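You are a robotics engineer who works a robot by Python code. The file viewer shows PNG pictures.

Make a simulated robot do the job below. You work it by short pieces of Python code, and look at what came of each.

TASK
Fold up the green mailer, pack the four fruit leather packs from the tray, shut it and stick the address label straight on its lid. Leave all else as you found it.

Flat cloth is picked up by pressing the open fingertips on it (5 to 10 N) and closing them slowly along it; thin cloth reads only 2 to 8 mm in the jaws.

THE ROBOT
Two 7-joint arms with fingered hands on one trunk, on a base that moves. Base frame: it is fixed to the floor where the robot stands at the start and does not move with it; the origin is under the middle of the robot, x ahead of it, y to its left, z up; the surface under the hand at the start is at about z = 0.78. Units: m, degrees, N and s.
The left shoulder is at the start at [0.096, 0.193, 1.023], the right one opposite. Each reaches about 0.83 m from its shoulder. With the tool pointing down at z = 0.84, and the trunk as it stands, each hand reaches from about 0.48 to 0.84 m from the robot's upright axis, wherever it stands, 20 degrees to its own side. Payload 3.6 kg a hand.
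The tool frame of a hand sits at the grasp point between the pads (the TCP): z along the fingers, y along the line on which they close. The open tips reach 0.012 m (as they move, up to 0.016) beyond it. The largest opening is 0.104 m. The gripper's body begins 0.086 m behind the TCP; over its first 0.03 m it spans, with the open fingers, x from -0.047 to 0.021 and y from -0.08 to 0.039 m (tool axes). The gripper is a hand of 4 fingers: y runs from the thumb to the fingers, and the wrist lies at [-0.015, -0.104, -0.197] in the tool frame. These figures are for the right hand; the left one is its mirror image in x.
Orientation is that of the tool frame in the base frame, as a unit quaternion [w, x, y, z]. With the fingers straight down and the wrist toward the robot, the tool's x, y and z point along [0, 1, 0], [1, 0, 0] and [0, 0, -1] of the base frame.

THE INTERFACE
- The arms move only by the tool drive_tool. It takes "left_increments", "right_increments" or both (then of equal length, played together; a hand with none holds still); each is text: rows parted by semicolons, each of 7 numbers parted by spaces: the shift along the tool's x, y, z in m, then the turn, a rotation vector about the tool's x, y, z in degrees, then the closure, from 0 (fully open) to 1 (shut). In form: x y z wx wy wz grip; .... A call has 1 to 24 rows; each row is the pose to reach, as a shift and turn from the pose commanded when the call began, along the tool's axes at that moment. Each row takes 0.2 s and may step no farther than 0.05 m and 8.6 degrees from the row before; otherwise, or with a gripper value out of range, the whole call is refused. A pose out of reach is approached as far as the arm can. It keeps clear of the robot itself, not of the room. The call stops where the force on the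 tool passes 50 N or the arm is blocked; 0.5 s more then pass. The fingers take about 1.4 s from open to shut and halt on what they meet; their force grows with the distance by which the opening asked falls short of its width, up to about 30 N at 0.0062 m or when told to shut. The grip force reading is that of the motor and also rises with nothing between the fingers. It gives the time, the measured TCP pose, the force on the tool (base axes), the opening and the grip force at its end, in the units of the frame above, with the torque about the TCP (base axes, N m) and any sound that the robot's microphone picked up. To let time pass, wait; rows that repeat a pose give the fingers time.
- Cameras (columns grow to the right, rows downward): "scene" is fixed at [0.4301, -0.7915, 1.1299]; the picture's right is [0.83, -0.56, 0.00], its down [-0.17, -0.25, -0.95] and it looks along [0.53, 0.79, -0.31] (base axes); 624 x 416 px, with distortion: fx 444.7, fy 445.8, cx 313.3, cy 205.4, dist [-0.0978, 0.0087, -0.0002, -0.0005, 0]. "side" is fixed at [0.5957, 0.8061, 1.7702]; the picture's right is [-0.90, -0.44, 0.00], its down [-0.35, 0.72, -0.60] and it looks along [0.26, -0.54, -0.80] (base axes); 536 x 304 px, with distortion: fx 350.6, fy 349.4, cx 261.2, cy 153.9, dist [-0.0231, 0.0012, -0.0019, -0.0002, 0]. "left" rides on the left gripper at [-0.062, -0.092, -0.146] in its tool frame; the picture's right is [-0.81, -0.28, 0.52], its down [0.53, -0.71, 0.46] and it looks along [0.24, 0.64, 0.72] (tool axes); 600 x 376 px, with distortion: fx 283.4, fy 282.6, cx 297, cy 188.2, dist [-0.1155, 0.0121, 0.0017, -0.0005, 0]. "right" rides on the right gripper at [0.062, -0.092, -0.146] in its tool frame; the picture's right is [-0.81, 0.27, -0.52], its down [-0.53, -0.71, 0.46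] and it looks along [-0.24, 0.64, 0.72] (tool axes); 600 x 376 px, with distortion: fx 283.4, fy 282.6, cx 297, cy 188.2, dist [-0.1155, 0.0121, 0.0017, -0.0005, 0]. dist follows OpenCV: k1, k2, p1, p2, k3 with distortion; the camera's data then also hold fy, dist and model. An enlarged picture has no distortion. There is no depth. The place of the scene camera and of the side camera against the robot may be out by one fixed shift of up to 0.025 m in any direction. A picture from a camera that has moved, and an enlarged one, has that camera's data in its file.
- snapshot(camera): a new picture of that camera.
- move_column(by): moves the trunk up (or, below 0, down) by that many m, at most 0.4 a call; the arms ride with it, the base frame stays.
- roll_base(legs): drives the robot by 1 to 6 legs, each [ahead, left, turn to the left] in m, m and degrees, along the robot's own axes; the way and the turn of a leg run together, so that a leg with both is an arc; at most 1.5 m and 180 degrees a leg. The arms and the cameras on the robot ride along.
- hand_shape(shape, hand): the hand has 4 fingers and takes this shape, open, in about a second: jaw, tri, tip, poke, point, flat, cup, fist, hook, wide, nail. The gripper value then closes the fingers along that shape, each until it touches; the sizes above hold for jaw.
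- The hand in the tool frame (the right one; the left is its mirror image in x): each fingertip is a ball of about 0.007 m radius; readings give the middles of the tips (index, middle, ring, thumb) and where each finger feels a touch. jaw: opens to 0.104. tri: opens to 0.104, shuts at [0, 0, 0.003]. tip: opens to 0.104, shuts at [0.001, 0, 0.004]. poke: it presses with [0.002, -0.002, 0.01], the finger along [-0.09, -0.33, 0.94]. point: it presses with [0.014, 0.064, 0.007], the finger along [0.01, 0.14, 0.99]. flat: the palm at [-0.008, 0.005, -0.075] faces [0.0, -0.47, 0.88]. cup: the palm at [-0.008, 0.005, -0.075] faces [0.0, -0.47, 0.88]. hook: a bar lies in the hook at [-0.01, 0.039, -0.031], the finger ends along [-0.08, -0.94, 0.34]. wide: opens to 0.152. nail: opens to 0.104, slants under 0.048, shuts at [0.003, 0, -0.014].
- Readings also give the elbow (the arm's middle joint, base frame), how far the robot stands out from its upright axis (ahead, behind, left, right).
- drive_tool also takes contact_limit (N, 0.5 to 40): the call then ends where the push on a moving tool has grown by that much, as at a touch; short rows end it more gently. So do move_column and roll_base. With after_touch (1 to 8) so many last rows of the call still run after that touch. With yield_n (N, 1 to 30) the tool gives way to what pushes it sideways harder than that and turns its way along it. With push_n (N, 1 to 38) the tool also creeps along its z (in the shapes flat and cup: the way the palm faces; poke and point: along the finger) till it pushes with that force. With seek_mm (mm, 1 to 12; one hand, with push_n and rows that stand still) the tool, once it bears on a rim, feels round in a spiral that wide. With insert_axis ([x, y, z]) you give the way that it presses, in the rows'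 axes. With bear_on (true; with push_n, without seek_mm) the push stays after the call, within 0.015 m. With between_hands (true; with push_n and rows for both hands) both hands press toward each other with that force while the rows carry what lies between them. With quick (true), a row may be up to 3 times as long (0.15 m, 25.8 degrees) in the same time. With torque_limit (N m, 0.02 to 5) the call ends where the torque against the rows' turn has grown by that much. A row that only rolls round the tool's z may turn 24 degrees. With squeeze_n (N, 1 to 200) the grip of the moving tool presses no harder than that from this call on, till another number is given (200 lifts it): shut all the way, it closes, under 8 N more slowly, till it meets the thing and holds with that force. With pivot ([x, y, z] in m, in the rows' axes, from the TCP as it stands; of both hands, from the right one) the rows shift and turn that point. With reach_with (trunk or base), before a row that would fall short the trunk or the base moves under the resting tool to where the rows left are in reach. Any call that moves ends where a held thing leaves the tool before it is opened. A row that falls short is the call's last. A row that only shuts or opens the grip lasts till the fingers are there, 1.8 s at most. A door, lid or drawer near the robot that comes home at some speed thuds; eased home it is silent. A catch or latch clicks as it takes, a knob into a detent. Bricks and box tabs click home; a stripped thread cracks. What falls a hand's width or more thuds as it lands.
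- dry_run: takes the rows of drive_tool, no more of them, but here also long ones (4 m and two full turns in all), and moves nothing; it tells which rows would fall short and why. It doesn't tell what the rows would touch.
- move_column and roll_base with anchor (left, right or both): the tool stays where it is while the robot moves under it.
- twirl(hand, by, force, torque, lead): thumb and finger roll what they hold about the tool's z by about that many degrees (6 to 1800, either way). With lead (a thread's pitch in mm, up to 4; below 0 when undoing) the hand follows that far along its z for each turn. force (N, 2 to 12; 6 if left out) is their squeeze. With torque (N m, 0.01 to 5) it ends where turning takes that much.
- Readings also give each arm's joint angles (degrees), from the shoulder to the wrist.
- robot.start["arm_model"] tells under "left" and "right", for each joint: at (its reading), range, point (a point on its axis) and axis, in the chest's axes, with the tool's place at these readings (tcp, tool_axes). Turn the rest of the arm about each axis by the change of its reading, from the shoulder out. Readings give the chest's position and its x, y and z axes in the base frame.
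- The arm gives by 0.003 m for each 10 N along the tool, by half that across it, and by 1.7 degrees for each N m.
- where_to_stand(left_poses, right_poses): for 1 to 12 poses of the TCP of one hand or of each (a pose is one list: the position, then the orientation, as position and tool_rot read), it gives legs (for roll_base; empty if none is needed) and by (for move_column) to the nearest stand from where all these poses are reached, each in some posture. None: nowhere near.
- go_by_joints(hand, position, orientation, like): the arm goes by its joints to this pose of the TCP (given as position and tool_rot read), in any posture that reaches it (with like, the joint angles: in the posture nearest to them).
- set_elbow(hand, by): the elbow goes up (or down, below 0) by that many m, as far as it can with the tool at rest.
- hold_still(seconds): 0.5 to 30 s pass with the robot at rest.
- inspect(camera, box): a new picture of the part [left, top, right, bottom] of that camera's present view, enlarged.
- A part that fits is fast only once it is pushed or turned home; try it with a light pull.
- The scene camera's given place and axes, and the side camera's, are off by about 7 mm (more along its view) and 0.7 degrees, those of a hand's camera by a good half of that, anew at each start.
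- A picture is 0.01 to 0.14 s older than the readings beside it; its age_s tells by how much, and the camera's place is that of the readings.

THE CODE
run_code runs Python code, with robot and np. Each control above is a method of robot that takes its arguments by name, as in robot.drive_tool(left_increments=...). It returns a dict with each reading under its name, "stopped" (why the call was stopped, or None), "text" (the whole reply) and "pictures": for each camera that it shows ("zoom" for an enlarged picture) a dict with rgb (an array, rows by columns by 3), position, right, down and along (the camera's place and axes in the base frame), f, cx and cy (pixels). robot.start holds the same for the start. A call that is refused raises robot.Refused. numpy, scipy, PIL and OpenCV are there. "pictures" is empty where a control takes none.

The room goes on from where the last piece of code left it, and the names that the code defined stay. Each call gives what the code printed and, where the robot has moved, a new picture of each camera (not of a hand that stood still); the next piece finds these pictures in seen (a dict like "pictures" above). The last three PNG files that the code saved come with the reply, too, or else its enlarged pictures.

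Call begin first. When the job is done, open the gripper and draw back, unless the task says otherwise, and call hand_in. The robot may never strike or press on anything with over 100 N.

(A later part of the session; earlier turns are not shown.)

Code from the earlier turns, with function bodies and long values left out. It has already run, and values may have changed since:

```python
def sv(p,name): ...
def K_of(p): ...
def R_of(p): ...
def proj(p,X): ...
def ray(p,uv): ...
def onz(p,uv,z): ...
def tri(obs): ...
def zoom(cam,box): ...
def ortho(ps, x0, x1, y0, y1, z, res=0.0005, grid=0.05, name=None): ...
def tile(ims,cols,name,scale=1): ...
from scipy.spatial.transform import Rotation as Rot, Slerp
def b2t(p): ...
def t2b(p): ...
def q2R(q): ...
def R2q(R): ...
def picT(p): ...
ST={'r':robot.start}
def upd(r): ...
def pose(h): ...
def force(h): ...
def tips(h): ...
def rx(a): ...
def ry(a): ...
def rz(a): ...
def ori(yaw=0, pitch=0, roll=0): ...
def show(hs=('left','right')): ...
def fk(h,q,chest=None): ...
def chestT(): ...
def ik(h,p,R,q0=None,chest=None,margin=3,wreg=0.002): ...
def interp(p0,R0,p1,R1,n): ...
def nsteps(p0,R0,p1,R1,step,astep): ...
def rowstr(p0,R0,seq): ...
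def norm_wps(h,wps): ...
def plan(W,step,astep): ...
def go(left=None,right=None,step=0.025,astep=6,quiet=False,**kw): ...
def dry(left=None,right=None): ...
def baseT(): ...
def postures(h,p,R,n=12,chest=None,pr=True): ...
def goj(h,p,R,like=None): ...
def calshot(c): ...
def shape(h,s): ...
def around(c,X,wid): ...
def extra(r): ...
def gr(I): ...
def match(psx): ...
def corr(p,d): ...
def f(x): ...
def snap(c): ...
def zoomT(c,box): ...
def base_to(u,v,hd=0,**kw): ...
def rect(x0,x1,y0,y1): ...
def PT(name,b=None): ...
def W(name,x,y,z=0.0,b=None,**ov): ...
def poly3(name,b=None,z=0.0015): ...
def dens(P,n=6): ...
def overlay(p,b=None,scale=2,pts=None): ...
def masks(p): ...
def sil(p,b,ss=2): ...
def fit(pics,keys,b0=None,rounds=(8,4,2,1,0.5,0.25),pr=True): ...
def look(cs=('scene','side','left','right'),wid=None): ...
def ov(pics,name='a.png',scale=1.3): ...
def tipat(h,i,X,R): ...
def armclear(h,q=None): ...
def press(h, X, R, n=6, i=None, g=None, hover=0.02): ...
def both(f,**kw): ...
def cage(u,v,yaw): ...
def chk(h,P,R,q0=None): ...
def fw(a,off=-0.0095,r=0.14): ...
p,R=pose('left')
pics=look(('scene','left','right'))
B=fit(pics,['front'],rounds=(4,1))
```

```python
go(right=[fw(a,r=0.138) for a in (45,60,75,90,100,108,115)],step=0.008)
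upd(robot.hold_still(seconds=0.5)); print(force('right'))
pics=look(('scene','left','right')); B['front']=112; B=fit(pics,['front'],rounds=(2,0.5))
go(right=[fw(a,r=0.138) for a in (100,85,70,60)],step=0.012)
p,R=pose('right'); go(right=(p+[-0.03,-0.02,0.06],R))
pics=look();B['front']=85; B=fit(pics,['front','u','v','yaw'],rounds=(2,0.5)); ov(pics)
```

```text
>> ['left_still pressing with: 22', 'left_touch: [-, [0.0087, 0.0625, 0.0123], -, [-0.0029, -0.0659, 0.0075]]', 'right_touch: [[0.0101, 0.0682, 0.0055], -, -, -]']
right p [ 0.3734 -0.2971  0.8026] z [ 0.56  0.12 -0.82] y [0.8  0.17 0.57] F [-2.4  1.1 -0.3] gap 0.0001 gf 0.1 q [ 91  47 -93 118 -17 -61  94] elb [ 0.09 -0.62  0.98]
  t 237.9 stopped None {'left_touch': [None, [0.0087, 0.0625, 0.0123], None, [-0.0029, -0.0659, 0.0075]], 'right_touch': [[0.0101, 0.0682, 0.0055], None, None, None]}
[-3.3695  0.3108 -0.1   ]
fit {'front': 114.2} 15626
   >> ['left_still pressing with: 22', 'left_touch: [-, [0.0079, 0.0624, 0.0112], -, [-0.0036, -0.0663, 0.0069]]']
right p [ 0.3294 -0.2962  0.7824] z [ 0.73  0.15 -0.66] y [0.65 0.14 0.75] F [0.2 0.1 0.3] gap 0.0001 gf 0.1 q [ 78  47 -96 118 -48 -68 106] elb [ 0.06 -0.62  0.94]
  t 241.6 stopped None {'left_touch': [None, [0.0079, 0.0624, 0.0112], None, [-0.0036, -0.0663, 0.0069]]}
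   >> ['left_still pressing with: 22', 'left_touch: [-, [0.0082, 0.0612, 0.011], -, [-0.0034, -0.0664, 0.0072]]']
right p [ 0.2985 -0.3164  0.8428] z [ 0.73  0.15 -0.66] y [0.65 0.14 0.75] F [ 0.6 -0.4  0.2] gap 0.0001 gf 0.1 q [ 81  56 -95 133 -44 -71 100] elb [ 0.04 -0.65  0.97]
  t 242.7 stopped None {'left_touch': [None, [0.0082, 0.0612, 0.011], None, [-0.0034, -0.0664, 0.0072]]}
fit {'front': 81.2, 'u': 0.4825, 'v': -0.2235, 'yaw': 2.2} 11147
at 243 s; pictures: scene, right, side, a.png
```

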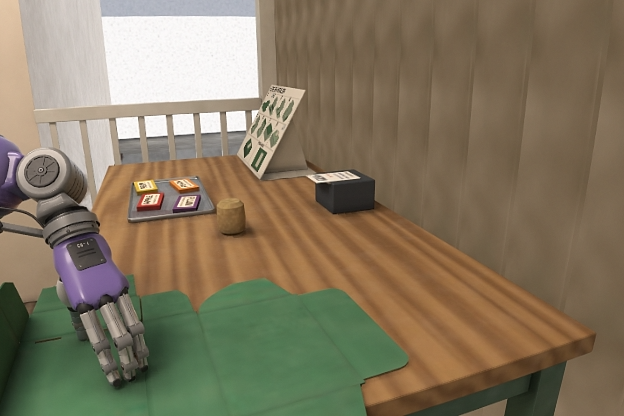

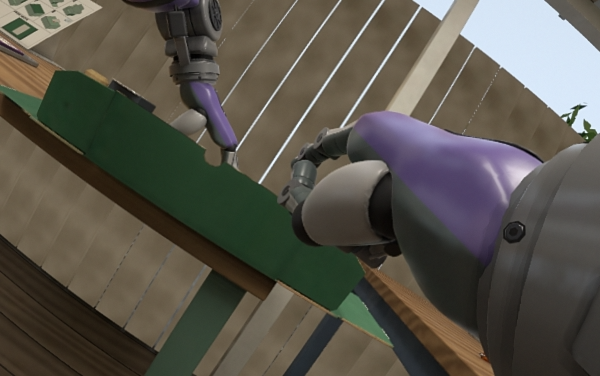

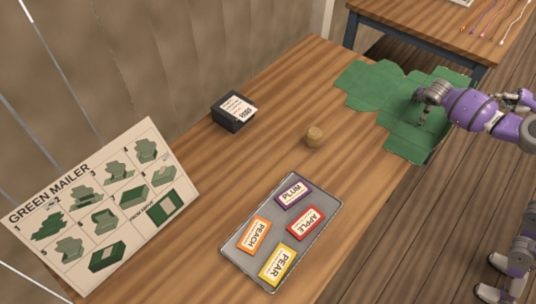

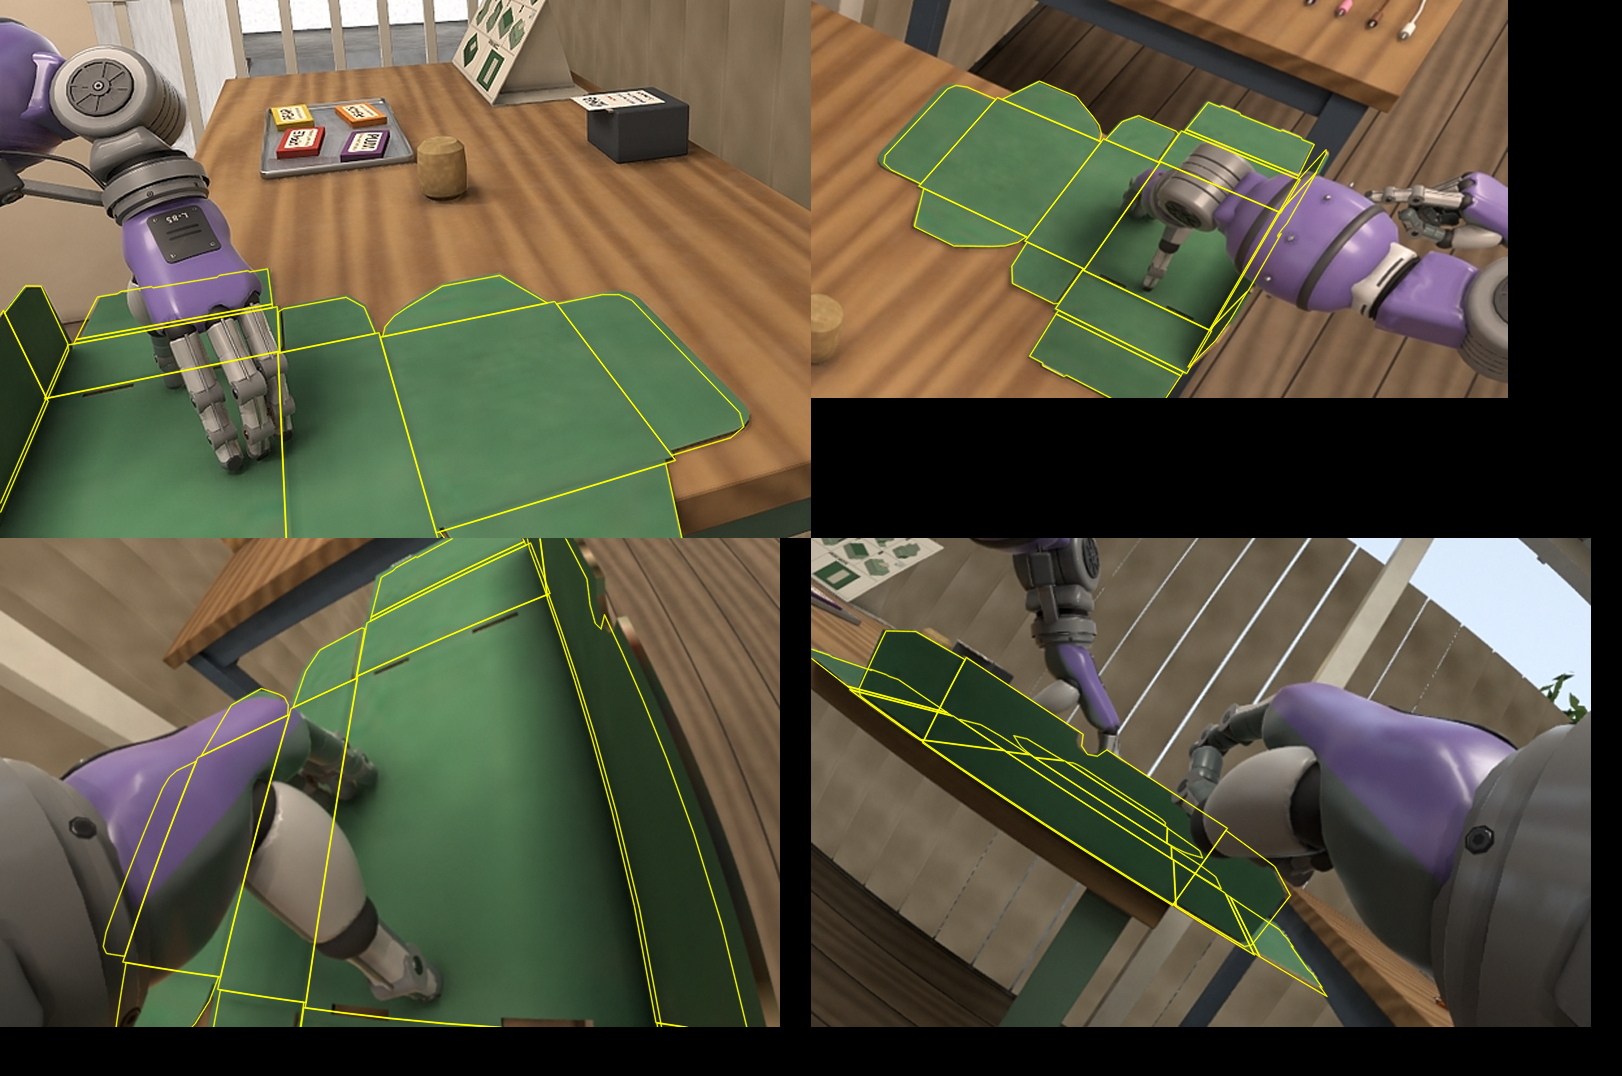

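```python
p,R=pose('left'); go(left=(p+[0,0,0.02],R),quiet=True)
go(left=([0.44,-0.08,0.96],ori(-50,5)),right=([0.33,-0.42,0.97],ori(20,30)))
shape('right','jaw')
pics=look(); B=fit(pics,['front','u','v','yaw'],rounds=(2,0.5)); ov(pics)
cp,cR=chestT(); b=baseT()
def bw(a,el=None,y=-0.158,off=-0.010,x=0.25,yaw=75,pitch=42,lag=None):
    el=np.clip(a/27,0,1)*15 if el is None else el
    X=W('flR',x,y,off,back=a,lid=el,flR=el*0.9)
    tot=a+el
    roll=np.interp(tot,[0,30,135],[0,15,105])
    R=rz(B['yaw'])@ry(-roll)@ori(yaw,pitch)
    return (X-R@np.array([0,-0.036,0.003]),R)
for ub in (0.06,0.12):
    ch=(cp+np.array([ub-b[0],-0.2-b[1],0]),cR); q=np.array([110,50,-90,80,60,-50,20.])
    for a in (0,30,60,90,118):
        P,R=bw(a); q,e,an=ik('right',P,R,q,ch); pts=fk('right',q,ch)[2]; print(ub,a,np.round(P,3),np.round(q).astype(int),round(e,4),round(an,1),'el',np.round(pts[3],2),'wr',np.round(pts[5],2))
    q,e,an=ik('left',W('base',0.005,0.04,0.0135),ori(-65,1.5),None,ch); print('left',np.round(q),e,an)
```

```text
SHORT
left p [ 0.4395 -0.0813  0.9606] z [ 0.05 -0.06 -1.  ] y [ 0.64 -0.76  0.08] F [-0.3  0.7  0.1] gap 0.0998 gf 0.0 q [109  42 -60  84  86 -69 -13] elb [0.14 0.16 1.06]
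right p [ 0.3292 -0.419   0.9685] z [ 0.47  0.17 -0.87] y [0.81 0.3  0.5 ] F [ 0.9 -0.2  0.6] gap 0.0001 gf 0.0 q [115  82 -85 136  33 -40  62] elb [-0.04 -0.71  1.09]
  t 249.0 stopped None {}
fit {'front': 81.2, 'u': 0.486, 'v': -0.2235, 'yaw': 2.7} 6561
0.06 0 [ 0.748 -0.345  0.797] [  98   19  -61   11  145  -79 -109] 0.0175 5.6 el [ 0.42 -0.47  0.99] wr [ 0.68 -0.54  0.89]
0.06 30 [ 0.697 -0.349  0.913] [  87   43  -50   64  148  -63 -115] 0.0 0.0 el [ 0.35 -0.59  0.98] wr [ 0.64 -0.56  0.96]
0.06 60 [ 0.615 -0.353  0.96 ] [  65   56  -33   94  154  -54 -138] 0.0 0.0 el [ 0.26 -0.64  0.96] wr [ 0.54 -0.56  0.97]
0.06 90 [ 0.52  -0.357  0.96 ] [  32   52   -4  110  152  -59 -163] 0.0 0.0 el [ 0.17 -0.64  0.91] wr [ 0.45 -0.57  0.94]
0.06 118 [ 0.442 -0.361  0.917] [  24   12   25  111  126  -98 -169] 0.0 0.0 el [ 0.12 -0.47  0.8 ] wr [ 0.39 -0.57  0.86]
left [ 85.  43. -69. 122.  59. -60.   8.] 2.0568082822335238e-07 0.0001095750532282065
0.12 0 [ 0.748 -0.345  0.797] [ 84  26 -34  36 123 -80 -98] 0.0 0.0 el [ 0.44 -0.52  0.94] wr [ 0.72 -0.55  0.87]
0.12 30 [ 0.697 -0.349  0.913] [ 64  40 -18  84 125 -66 -99] 0.0 0.0 el [ 0.35 -0.59  0.91] wr [ 0.64 -0.56  0.96]
0.12 60 [ 0.615 -0.353  0.96 ] [  42   40    2  108  127  -64 -116] 0.0 0.0 el [ 0.27 -0.59  0.87] wr [ 0.54 -0.56  0.97]
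0.12 90 [ 0.52  -0.357  0.96 ] [  22   28   20  121  130  -75 -142] 0.0 0.0 el [ 0.18 -0.55  0.83] wr [ 0.45 -0.57  0.94]
0.12 118 [ 0.442 -0.361  0.917] [  14    9   31  120  129 -101 -169] 0.0 0.0 el [ 0.13 -0.45  0.8 ] wr [ 0.39 -0.57  0.86]
left [ 79.  46. -69. 134.  51. -64.  16.] 2.647552905493493e-07 0.000138842063903245
at 251 s; pictures: scene, right, left, side, a.png
```

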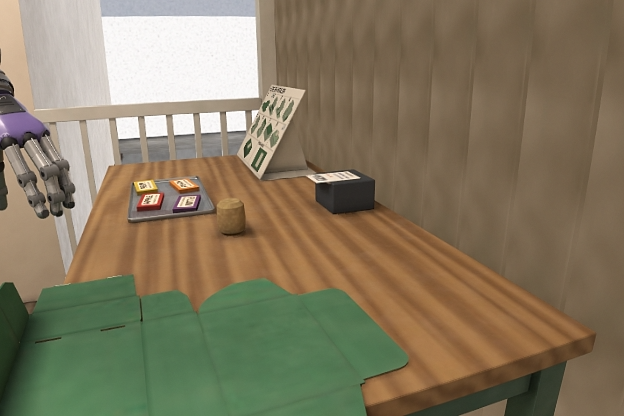

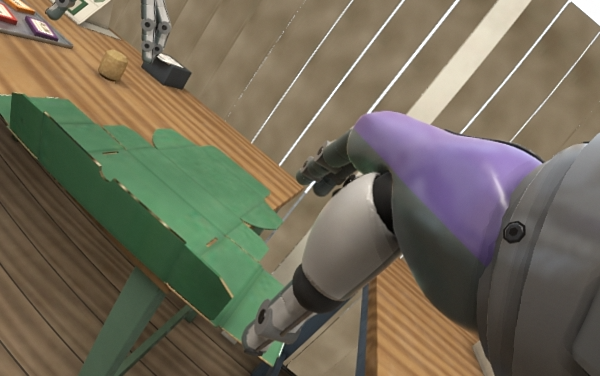

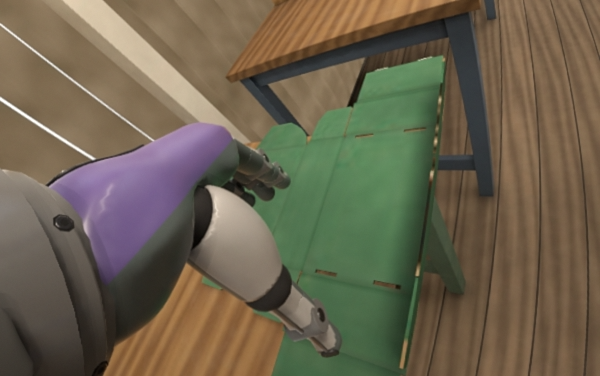

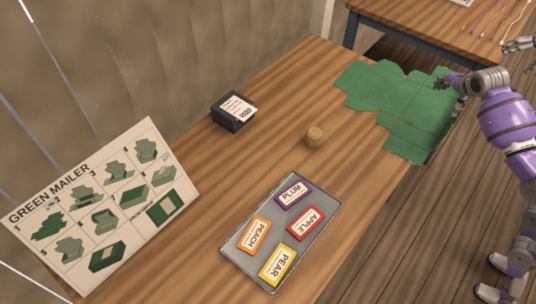

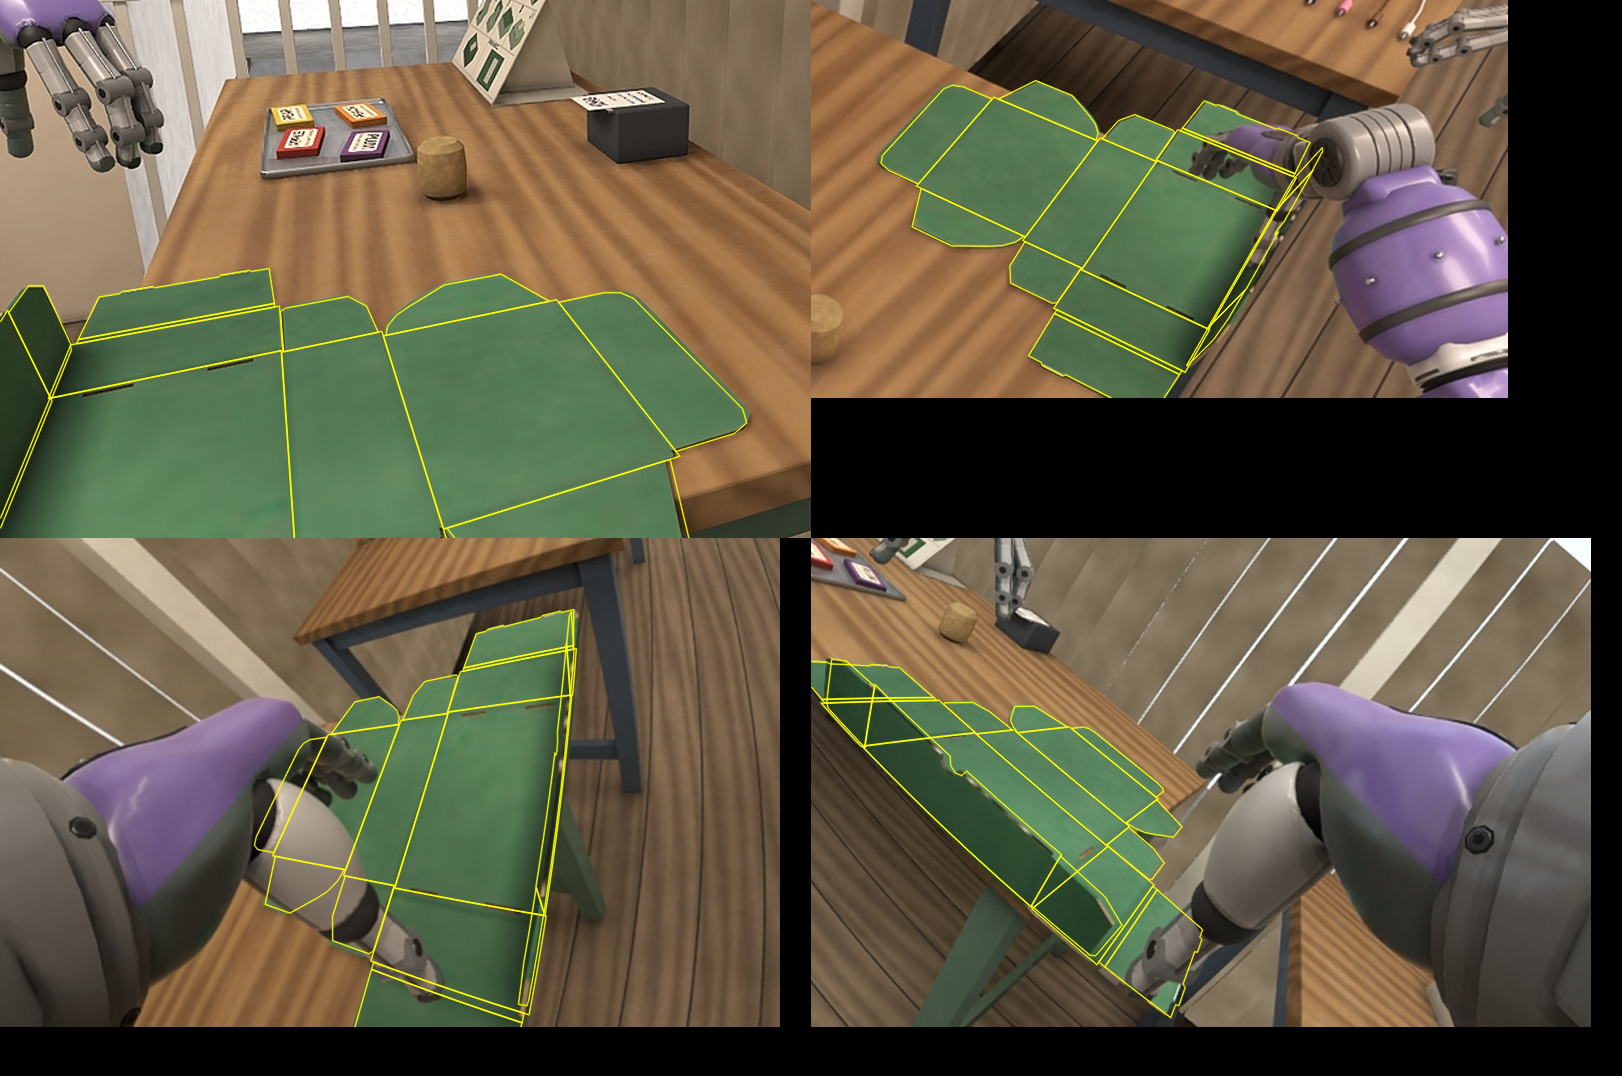

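```python
pl=snap('left'); psd=snap('side')
print(tri([(pl,(227,77)),(psd,(346,6))]))
def bw(a,el=None,y=-0.158,off=-0.010,x=0.245,yaw=66,pitch=42):
    el=np.clip(a/27,0,1)*15 if el is None else el
    X=W('flR',x,y,off,back=a,lid=el,flR=el*0.9)
    roll=np.interp(a+el,[0,30,90],[0,10,55])
    R=rz(B['yaw'])@ry(-roll)@ori(yaw,pitch)
    return (X-R@np.array([0,-0.036,0.003]),R)
# step forward while the hands stay high
go(left=([0.44,-0.08,1.0],ori(-50,5)),right=([0.50,-0.42,1.0],ori(40,30),0.45),quiet=True)
base_to(-0.03,-0.21); go(left=([0.49,-0.12,0.97],ori(-60,2)),quiet=True)
base_to(0.10,-0.21,anchor='left'); show()
P,R=bw(0,y=-0.20)
go(right=(P+[0,0,0.07],R)); print(armclear('right'),ST['r']['right_fingertips'])
```

```text
(array([ 1.1136, -0.6433,  0.7937]), [array([0.5, 2.2]), array([ 0.8, -1.4])])
base [-0.0263 -0.213  -0.1   ] None []
base [ 0.0932 -0.2074  0.2   ] None []
left p [ 0.4897 -0.1198  0.9732] z [ 0.02 -0.03 -1.  ] y [ 0.5  -0.86  0.04] F [ 0.3 -0.2 -0.3] gap 0.0998 gf 0.0 q [108  59 -58 136  88 -71  16] elb [0.35 0.24 1.07]
right p [ 0.7808 -0.4108  1.0007] z [ 0.38  0.32 -0.87] y [0.67 0.56 0.5 ] F [-0.  -0.3 -1. ] gap 0.0568 gf 0.0 q [121  55 -84  81 115 -32 -29] elb [ 0.37 -0.64  1.09]
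  t 261.3 stopped None {}
right p [ 0.7504 -0.3883  0.8665] z [ 0.24  0.63 -0.74] y [0.27 0.69 0.67] F [ 0.2  0.5 -0.2] gap 0.0568 gf 0.0 q [ 90  40 -52  50 141 -65 -90] elb [ 0.4  -0.58  0.98]
  t 262.9 stopped None {}
{'elbow': ([0.4, -0.58], 0.143), 'fore': ([0.55, -0.6], 0.103), 'wrist': ([0.69, -0.59], 0.109), 'w2': ([0.71, -0.54], 0.104), 'cam': ([0.63, -0.52], 0.109)} [[0.0059, 0.0358, 0.0037], [-0.0108, 0.0363, 0.004], [-0.0265, 0.0372, 0.0007], [0.0004, -0.0356, 0.0035]]
at 263 s; pictures: scene, right, left, side
```

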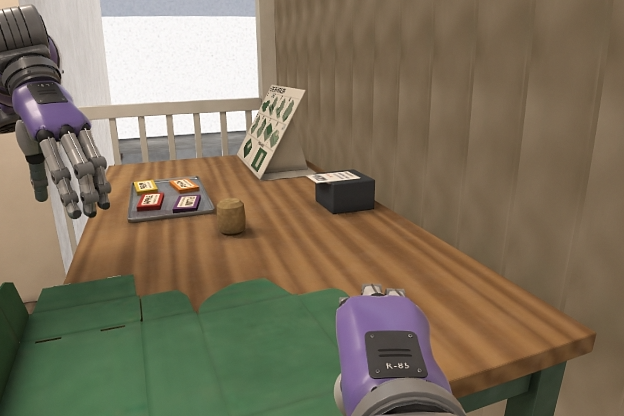

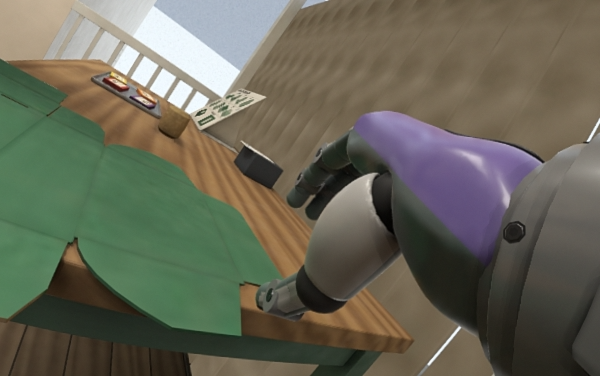

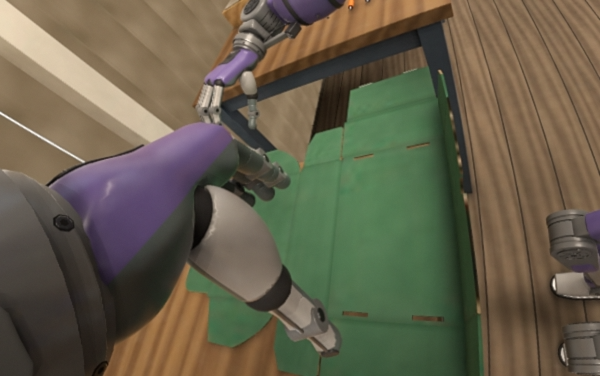

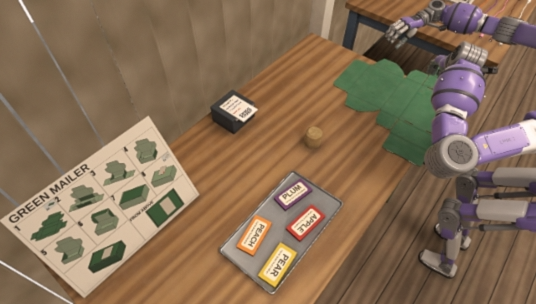

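```python
go(left=(W('base',0.005,0.04,0.10),ori(-63,1.5)),quiet=True)
press('left',W('base',0.005,0.04,0.0135),ori(-63,1.5),n=22)
P,R=bw(0,y=-0.20,off=-0.018)
go(right=(P,R),step=0.012,contact_limit=4); print(armclear('right'))
go(right=bw(0,y=-0.156,off=-0.018),step=0.008,contact_limit=4); print(tips('right'))
go(right=[bw(a,y=-0.152) for a in (0,5,10,20)],step=0.008); print(armclear('right'))
pics=look(); B.update(back=20,lid=10,flR=10); B=fit(pics,['back','lid','flR'],rounds=(2,1)); ov(pics)
```

```text
>> ['left_touch: [-, -, -, [-0.0004, -0.0602, 0.0077]]']
   STOPPED stopped in row 10 (left hand): the force on the tool changed by as much as was asked; the commanded pose now lies on the row's line, as far along as the tool got
   >> ['left_still pressing with: 22', 'left_touch: [-, [0.0082, 0.0606, 0.0112], -, [-0.002, -0.0657, 0.0053]]']
left p [ 0.4901 -0.1868  0.7915] z [ 0.03 -0.03 -1.  ] y [ 0.45 -0.89  0.04] F [-2.3  3.1 23.8] gap 0.0947 gf 0.0 q [ 87  48 -75 130  53 -58  17] elb [0.37 0.2  0.97]
  t 269.5 stopped None {'left_touch': [None, [0.0082, 0.0606, 0.0112], None, [-0.002, -0.0657, 0.0053]]}
   >> ['left_still pressing with: 22', 'left_touch: [-, [0.0076, 0.0616, 0.0124], -, [-0.0023, -0.0662, 0.0064]]']
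right p [ 0.7502 -0.3904  0.7885] z [ 0.25  0.63 -0.74] y [0.27 0.69 0.67] F [ 0.5 -0.1 -0.4] gap 0.0568 gf 0.0 q [  89   29  -49   28  140  -74 -103] elb [ 0.42 -0.53  0.95]
  t 274.1 stopped None {'left_touch': [None, [0.0076, 0.0616, 0.0124], None, [-0.0023, -0.0662, 0.0064]]}
{'elbow': ([0.42, -0.53], 0.123), 'fore': ([0.56, -0.57], 0.052), 'wrist': ([0.69, -0.59], 0.031), 'w2': ([0.71, -0.54], 0.025), 'cam': ([0.63, -0.52], 0.031)}
   >> ['left_still pressing with: 22', 'left_touch: [-, [0.0079, 0.0621, 0.0108], -, [-0.0035, -0.0668, 0.008]]', 'right_touch: [-, -, -, [0.002, -0.0371, -0.0243]]']
right p [ 0.7482 -0.3448  0.7888] z [ 0.24  0.62 -0.75] y [0.27 0.7  0.66] F [ 0.1 -3.3 -0.8] gap 0.0583 gf 0.0 q [ 85  30 -49  42 137 -64 -97] elb [ 0.4  -0.54  0.94]
  t 276.5 stopped None {'left_touch': [None, [0.0079, 0.0621, 0.0108], None, [-0.0035, -0.0668, 0.008]], 'right_touch': [None, None, None, [0.002, -0.0371, -0.0243]]}
[[ 0.7535 -0.3154  0.8098]
 [ 0.7692 -0.321   0.8098]
 [ 0.7833 -0.3281  0.8128]
 [ 0.7398 -0.3697  0.7614]]
   >> ['left_still pressing with: 22', 'left_touch: [-, [0.0087, 0.0625, 0.0114], -, [-0.0028, -0.0678, 0.0075]]', 'right_touch: [-, -, -, [0.0028, -0.0363, -0.0151]]']
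right p [ 0.724  -0.3423  0.8786] z [ 0.37  0.63 -0.68] y [0.14 0.68 0.72] F [ 0.6 -1.1 -2.2] gap 0.0584 gf 0.0 q [ 80  43 -44  71 138 -53 -93] elb [ 0.37 -0.6   0.95]
  t 279.9 stopped None {'left_touch': [None, [0.0087, 0.0625, 0.0114], None, [-0.0028, -0.0678, 0.0075]], 'right_touch': [None, None, None, [0.0028, -0.0363, -0.0151]]}
{'elbow': ([0.37, -0.6], 0.113), 'fore': ([0.52, -0.58], 0.086), 'wrist': ([0.65, -0.54], 0.105), 'w2': ([0.67, -0.49], 0.104), 'cam': ([0.6, -0.47], 0.096)}
fit {'back': 14.0, 'lid': 8.5, 'flR': 34.0} 9690
at 281 s; pictures: scene, right, left, side, a.png
```

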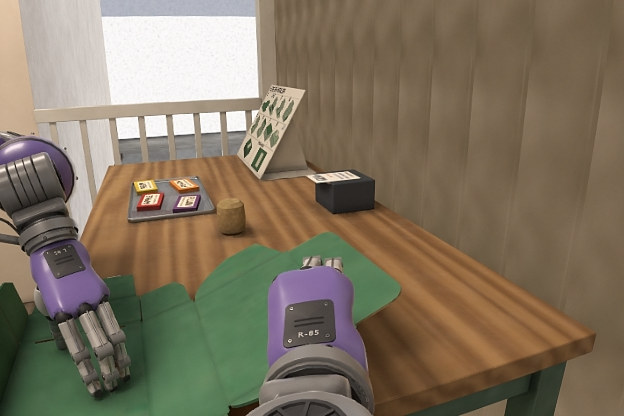

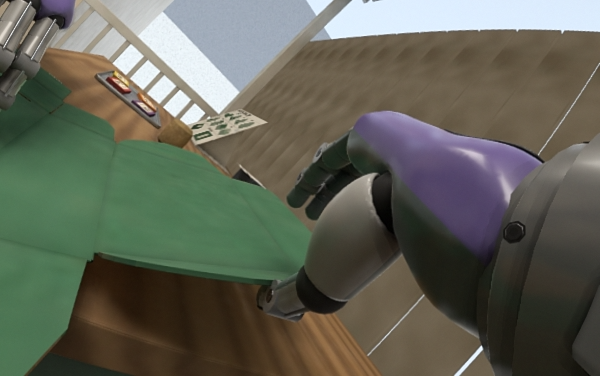

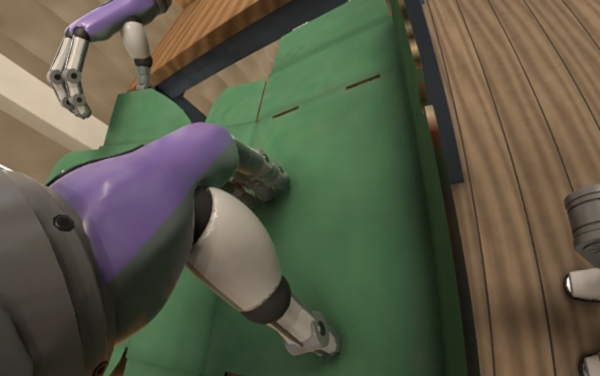

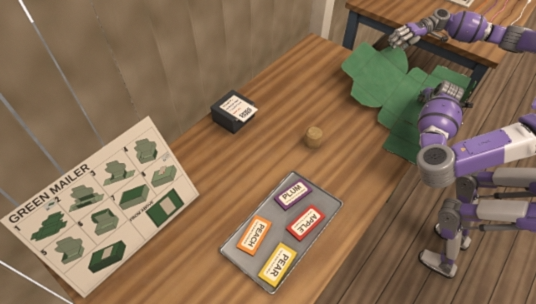

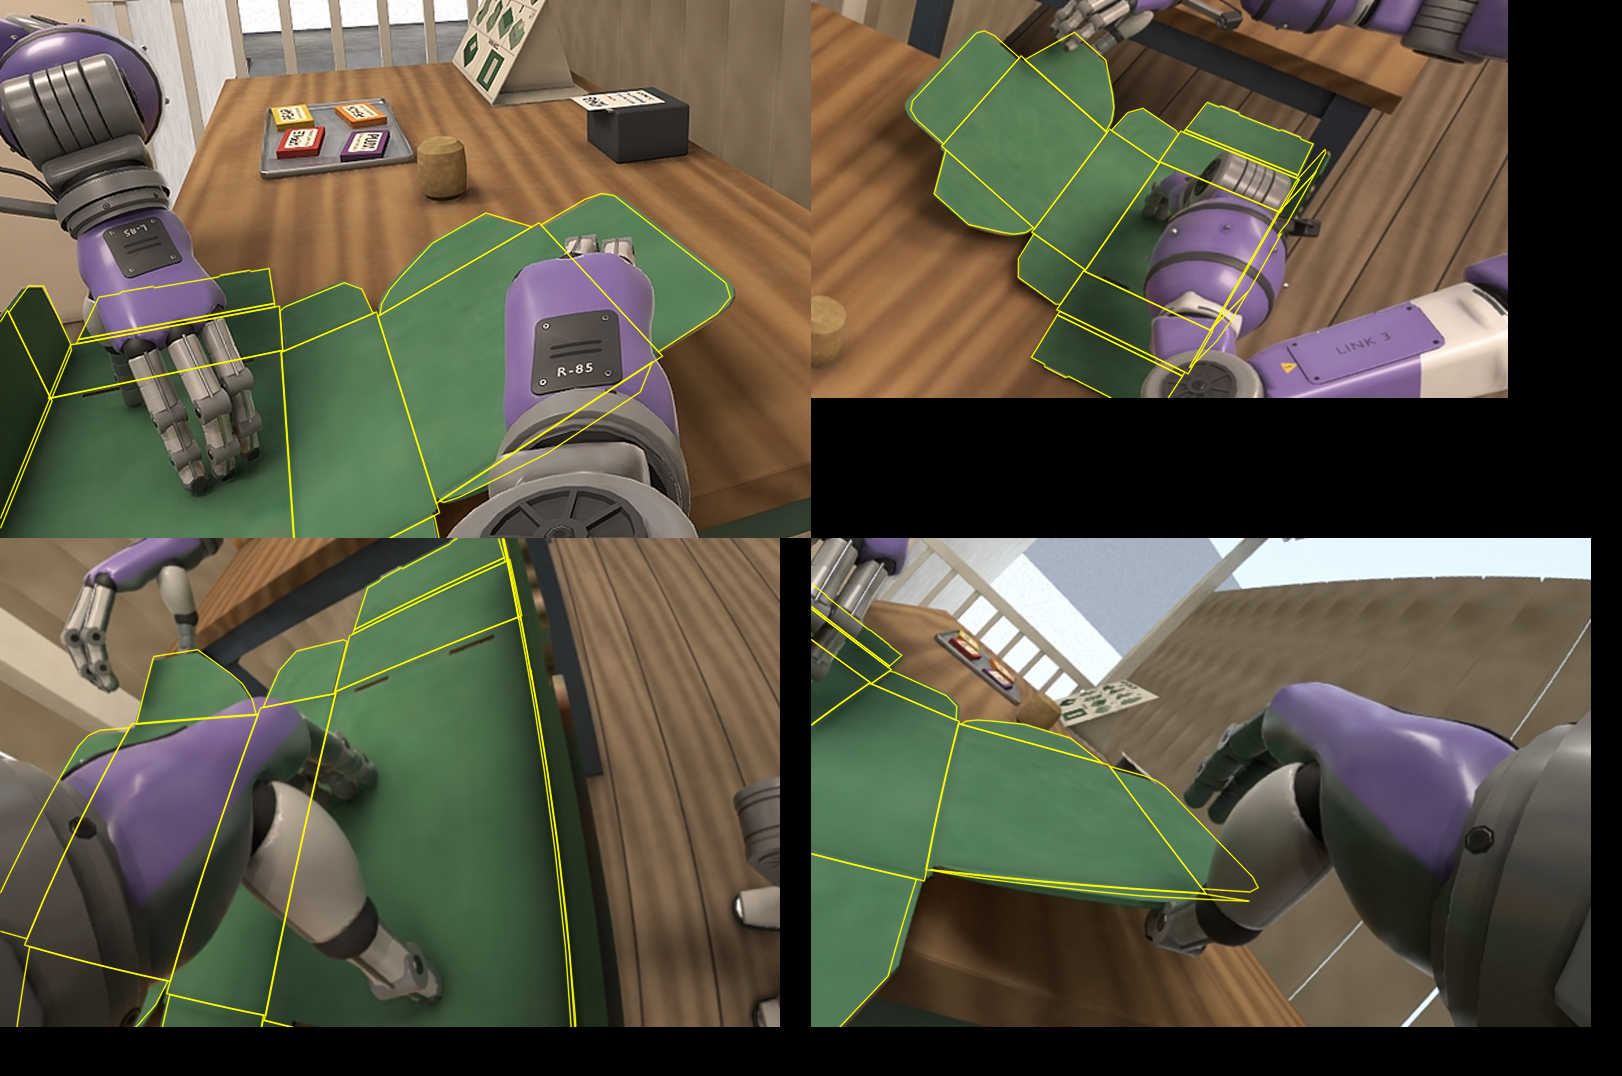

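```python
def bw(a,el=None,y=-0.124,off=-0.009,x=0.24,yaw=68,pitch=68,fl=10):
    el=np.clip(a/27,0,1)*14 if el is None else el
    X=W('flR',x,y,off,back=a,lid=el,flR=fl)
    roll=np.interp(a+el,[0,30,90],[0,12,58])
    R=rz(B['yaw'])@ry(-roll)@ori(yaw,pitch)
    return (X-R@np.array([0,-0.036,0.003]),R)
q=None
for a in (18,30,45,60,75): 
    q=chk('right',*bw(a),q)
go(right=[bw(16,y=-0.14,pitch=55,fl=20),bw(19),bw(30)],step=0.008,astep=4); print(armclear('right'))
pics=look(); B.update(back=30,lid=12,flR=15); B=fit(pics,['back','lid','flR'],rounds=(2,1)); ov(pics)
```

```text
right [ 0.718 -0.328  0.872] [  75   27  -32   46  153  -77 -116] 0.0 0.0 {'elbow': ([0.38, -0.53], 0.071), 'fore': ([0.53, -0.55], 0.01), 'wrist': ([0.66, -0.54], 0.002)}
right [ 0.692 -0.329  0.906] [  70   31  -27   60  154  -76 -122] 0.0 0.0 {'elbow': ([0.36, -0.55], 0.06), 'fore': ([0.51, -0.55], 0.016), 'wrist': ([0.65, -0.54], 0.025)}
right [ 0.657 -0.331  0.935] [  64   34  -23   72  155  -76 -128] 0.0 0.0 {'elbow': ([0.33, -0.56], 0.051), 'fore': ([0.49, -0.56], 0.021), 'wrist': ([0.62, -0.54], 0.043)}
right [ 0.616 -0.333  0.954] [  57   36  -18   82  155  -77 -136] 0.0 0.0 {'elbow': ([0.31, -0.57], 0.041), 'fore': ([0.46, -0.57], 0.022), 'wrist': ([0.59, -0.55], 0.054)}
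right [ 0.571 -0.335  0.962] [  50   37  -13   90  155  -80 -145] 0.0 0.0 {'elbow': ([0.28, -0.58], 0.031), 'fore': ([0.43, -0.57], 0.019), 'wrist': ([0.56, -0.55], 0.057)}
   >> ['left_still pressing with: 22', 'left_touch: [-, [0.0089, 0.0621, 0.0111], -, [-0.0029, -0.0668, 0.007]]', 'right_touch: [-, -, -, [0.0026, -0.0311, 0.006]]']
right p [ 0.6927 -0.3318  0.9054] z [ 0.43  0.88 -0.21] y [-0.24  0.34  0.91] F [ 2.  -1.9 -2. ] gap 0.0564 gf 0.0 q [  67   26  -16   60  142  -79 -117] elb [ 0.36 -0.53  0.88]
  t 285.8 stopped None {'left_touch': [None, [0.0089, 0.0621, 0.0111], None, [-0.0029, -0.0668, 0.007]], 'right_touch': [None, None, None, [0.0026, -0.0311, 0.006]]}
{'elbow': ([0.36, -0.53], 0.045), 'fore': ([0.51, -0.54], 0.007), 'wrist': ([0.65, -0.54], 0.023), 'w2': ([0.66, -0.49], 0.049), 'cam': ([0.6, -0.47], 0.026)}
fit {'back': 21.0, 'lid': 12, 'flR': 15} 16297
at 287 s; pictures: scene, right, side, a.png
```

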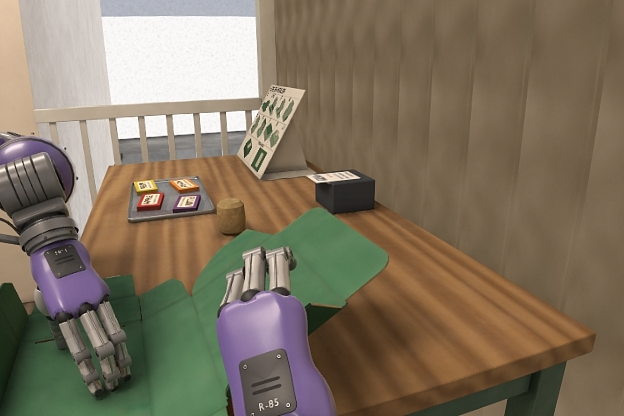

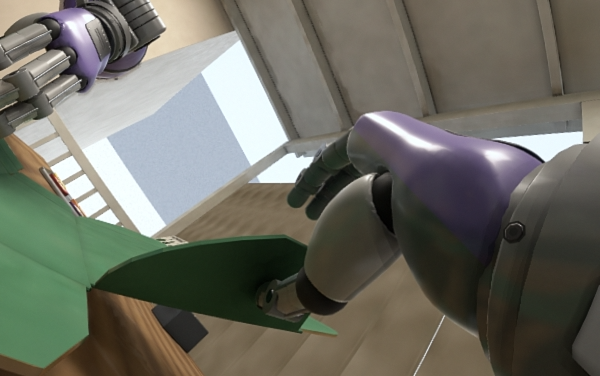

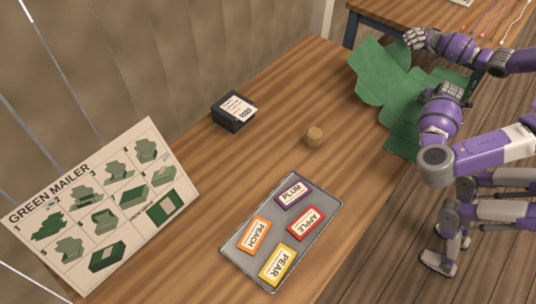

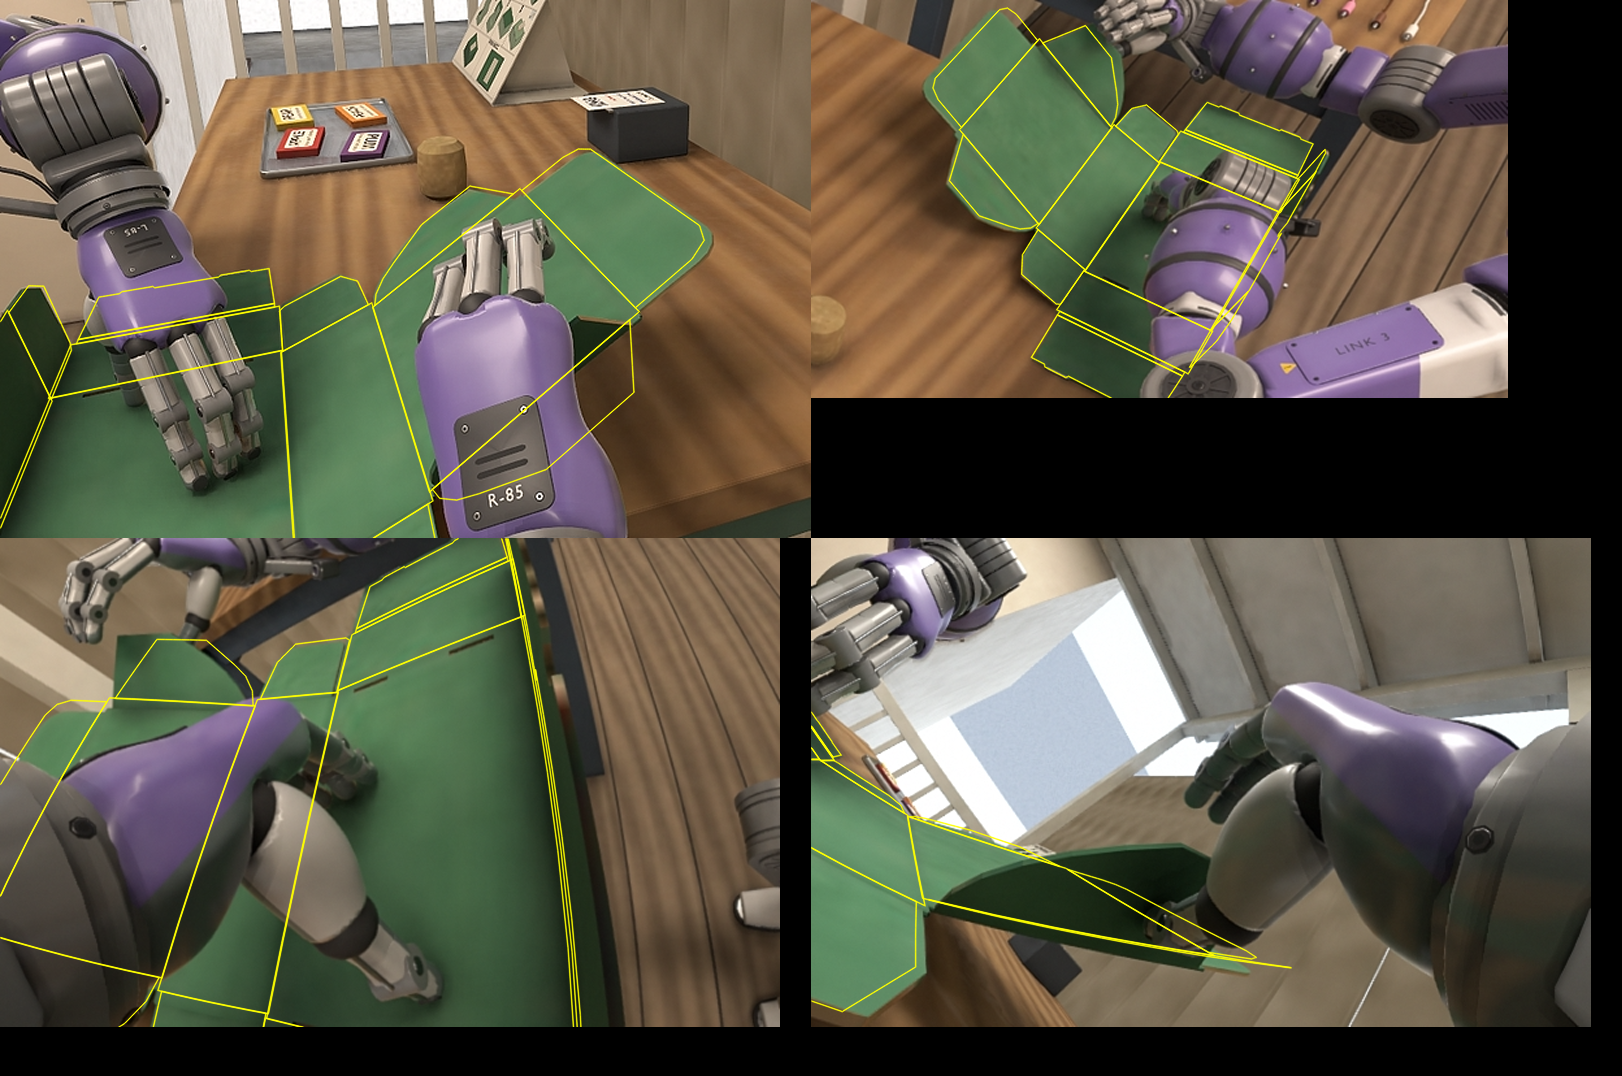

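```python
B.update(flR=55); B=fit(pics,['flR','back','lid'],rounds=(2,1))
r=upd(robot.set_elbow(hand='right',by=0.06)); show(['right'])
def rot_about(X,P,ax,a):
    Rr=Rot.from_rotvec(np.array(ax,float)*np.radians(a)).as_matrix(); return P+Rr@(X-P),Rr
T0=tips('right')[3]; HB=W('base',0.078,0,0); AXB=rz(B['yaw'])@np.array([0,-1.,0]); print(T0)
def bw2(da):
    X,_=rot_about(T0,HB,AXB,da)
    roll=np.interp(da,[0,60],[22,55]); pitch=np.interp(da,[0,20],[68,52])
    R=rz(B['yaw'])@ry(-roll)@ori(68,pitch)
    return (X-R@np.array(ST['r']['right_fingertips'][3]),R)
go(right=[bw2(a) for a in (5,10,20,30)],step=0.008,astep=4); print(armclear('right'))
pics=look(); B.update(back=48); B=fit(pics,['back','lid','flR'],rounds=(2,1)); ov(pics)
```

```text
fit {'flR': 53.5, 'back': 21.0, 'lid': 10.5} 9847
right p [ 0.6942 -0.3306  0.906 ] z [ 0.43  0.88 -0.21] y [-0.25  0.34  0.91] F [ 0.9 -0.8 -1.6] gap 0.0562 gf 0.0 q [  72   33  -34   59  160  -75 -125] elb [ 0.36 -0.56  0.9 ]
  t 289.8 stopped None {'left_touch': [None, [0.0079, 0.0624, 0.0106], None, [-0.003, -0.0676, 0.0073]], 'right_touch': [None, None, None, [0.0026, -0.0315, 0.0057]]}
[ 0.7045 -0.3408  0.8714]
   >> ['left_still pressing with: 22', 'left_touch: [-, [0.0087, 0.0619, 0.011], -, [-0.0024, -0.0674, 0.0072]]']
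right p [ 0.627  -0.3243  0.956 ] z [ 0.58  0.76 -0.3 ] y [-0.34  0.56  0.76] F [0.3 0.7 0.7] gap 0.0559 gf 0.0 q [  53   41  -14   98  140  -56 -115] elb [ 0.28 -0.6   0.88]
  t 292.9 stopped None {'left_touch': [None, [0.0087, 0.0619, 0.011], None, [-0.0024, -0.0674, 0.0072]]}
{'elbow': ([0.28, -0.6], 0.048), 'fore': ([0.43, -0.58], 0.056), 'wrist': ([0.56, -0.54], 0.11), 'w2': ([0.57, -0.49], 0.127), 'cam': ([0.53, -0.47], 0.09)}
fit {'back': -1.5, 'lid': 6.0, 'flR': 46.0} 10641
at 294 s; pictures: scene, right, side, a.png
```

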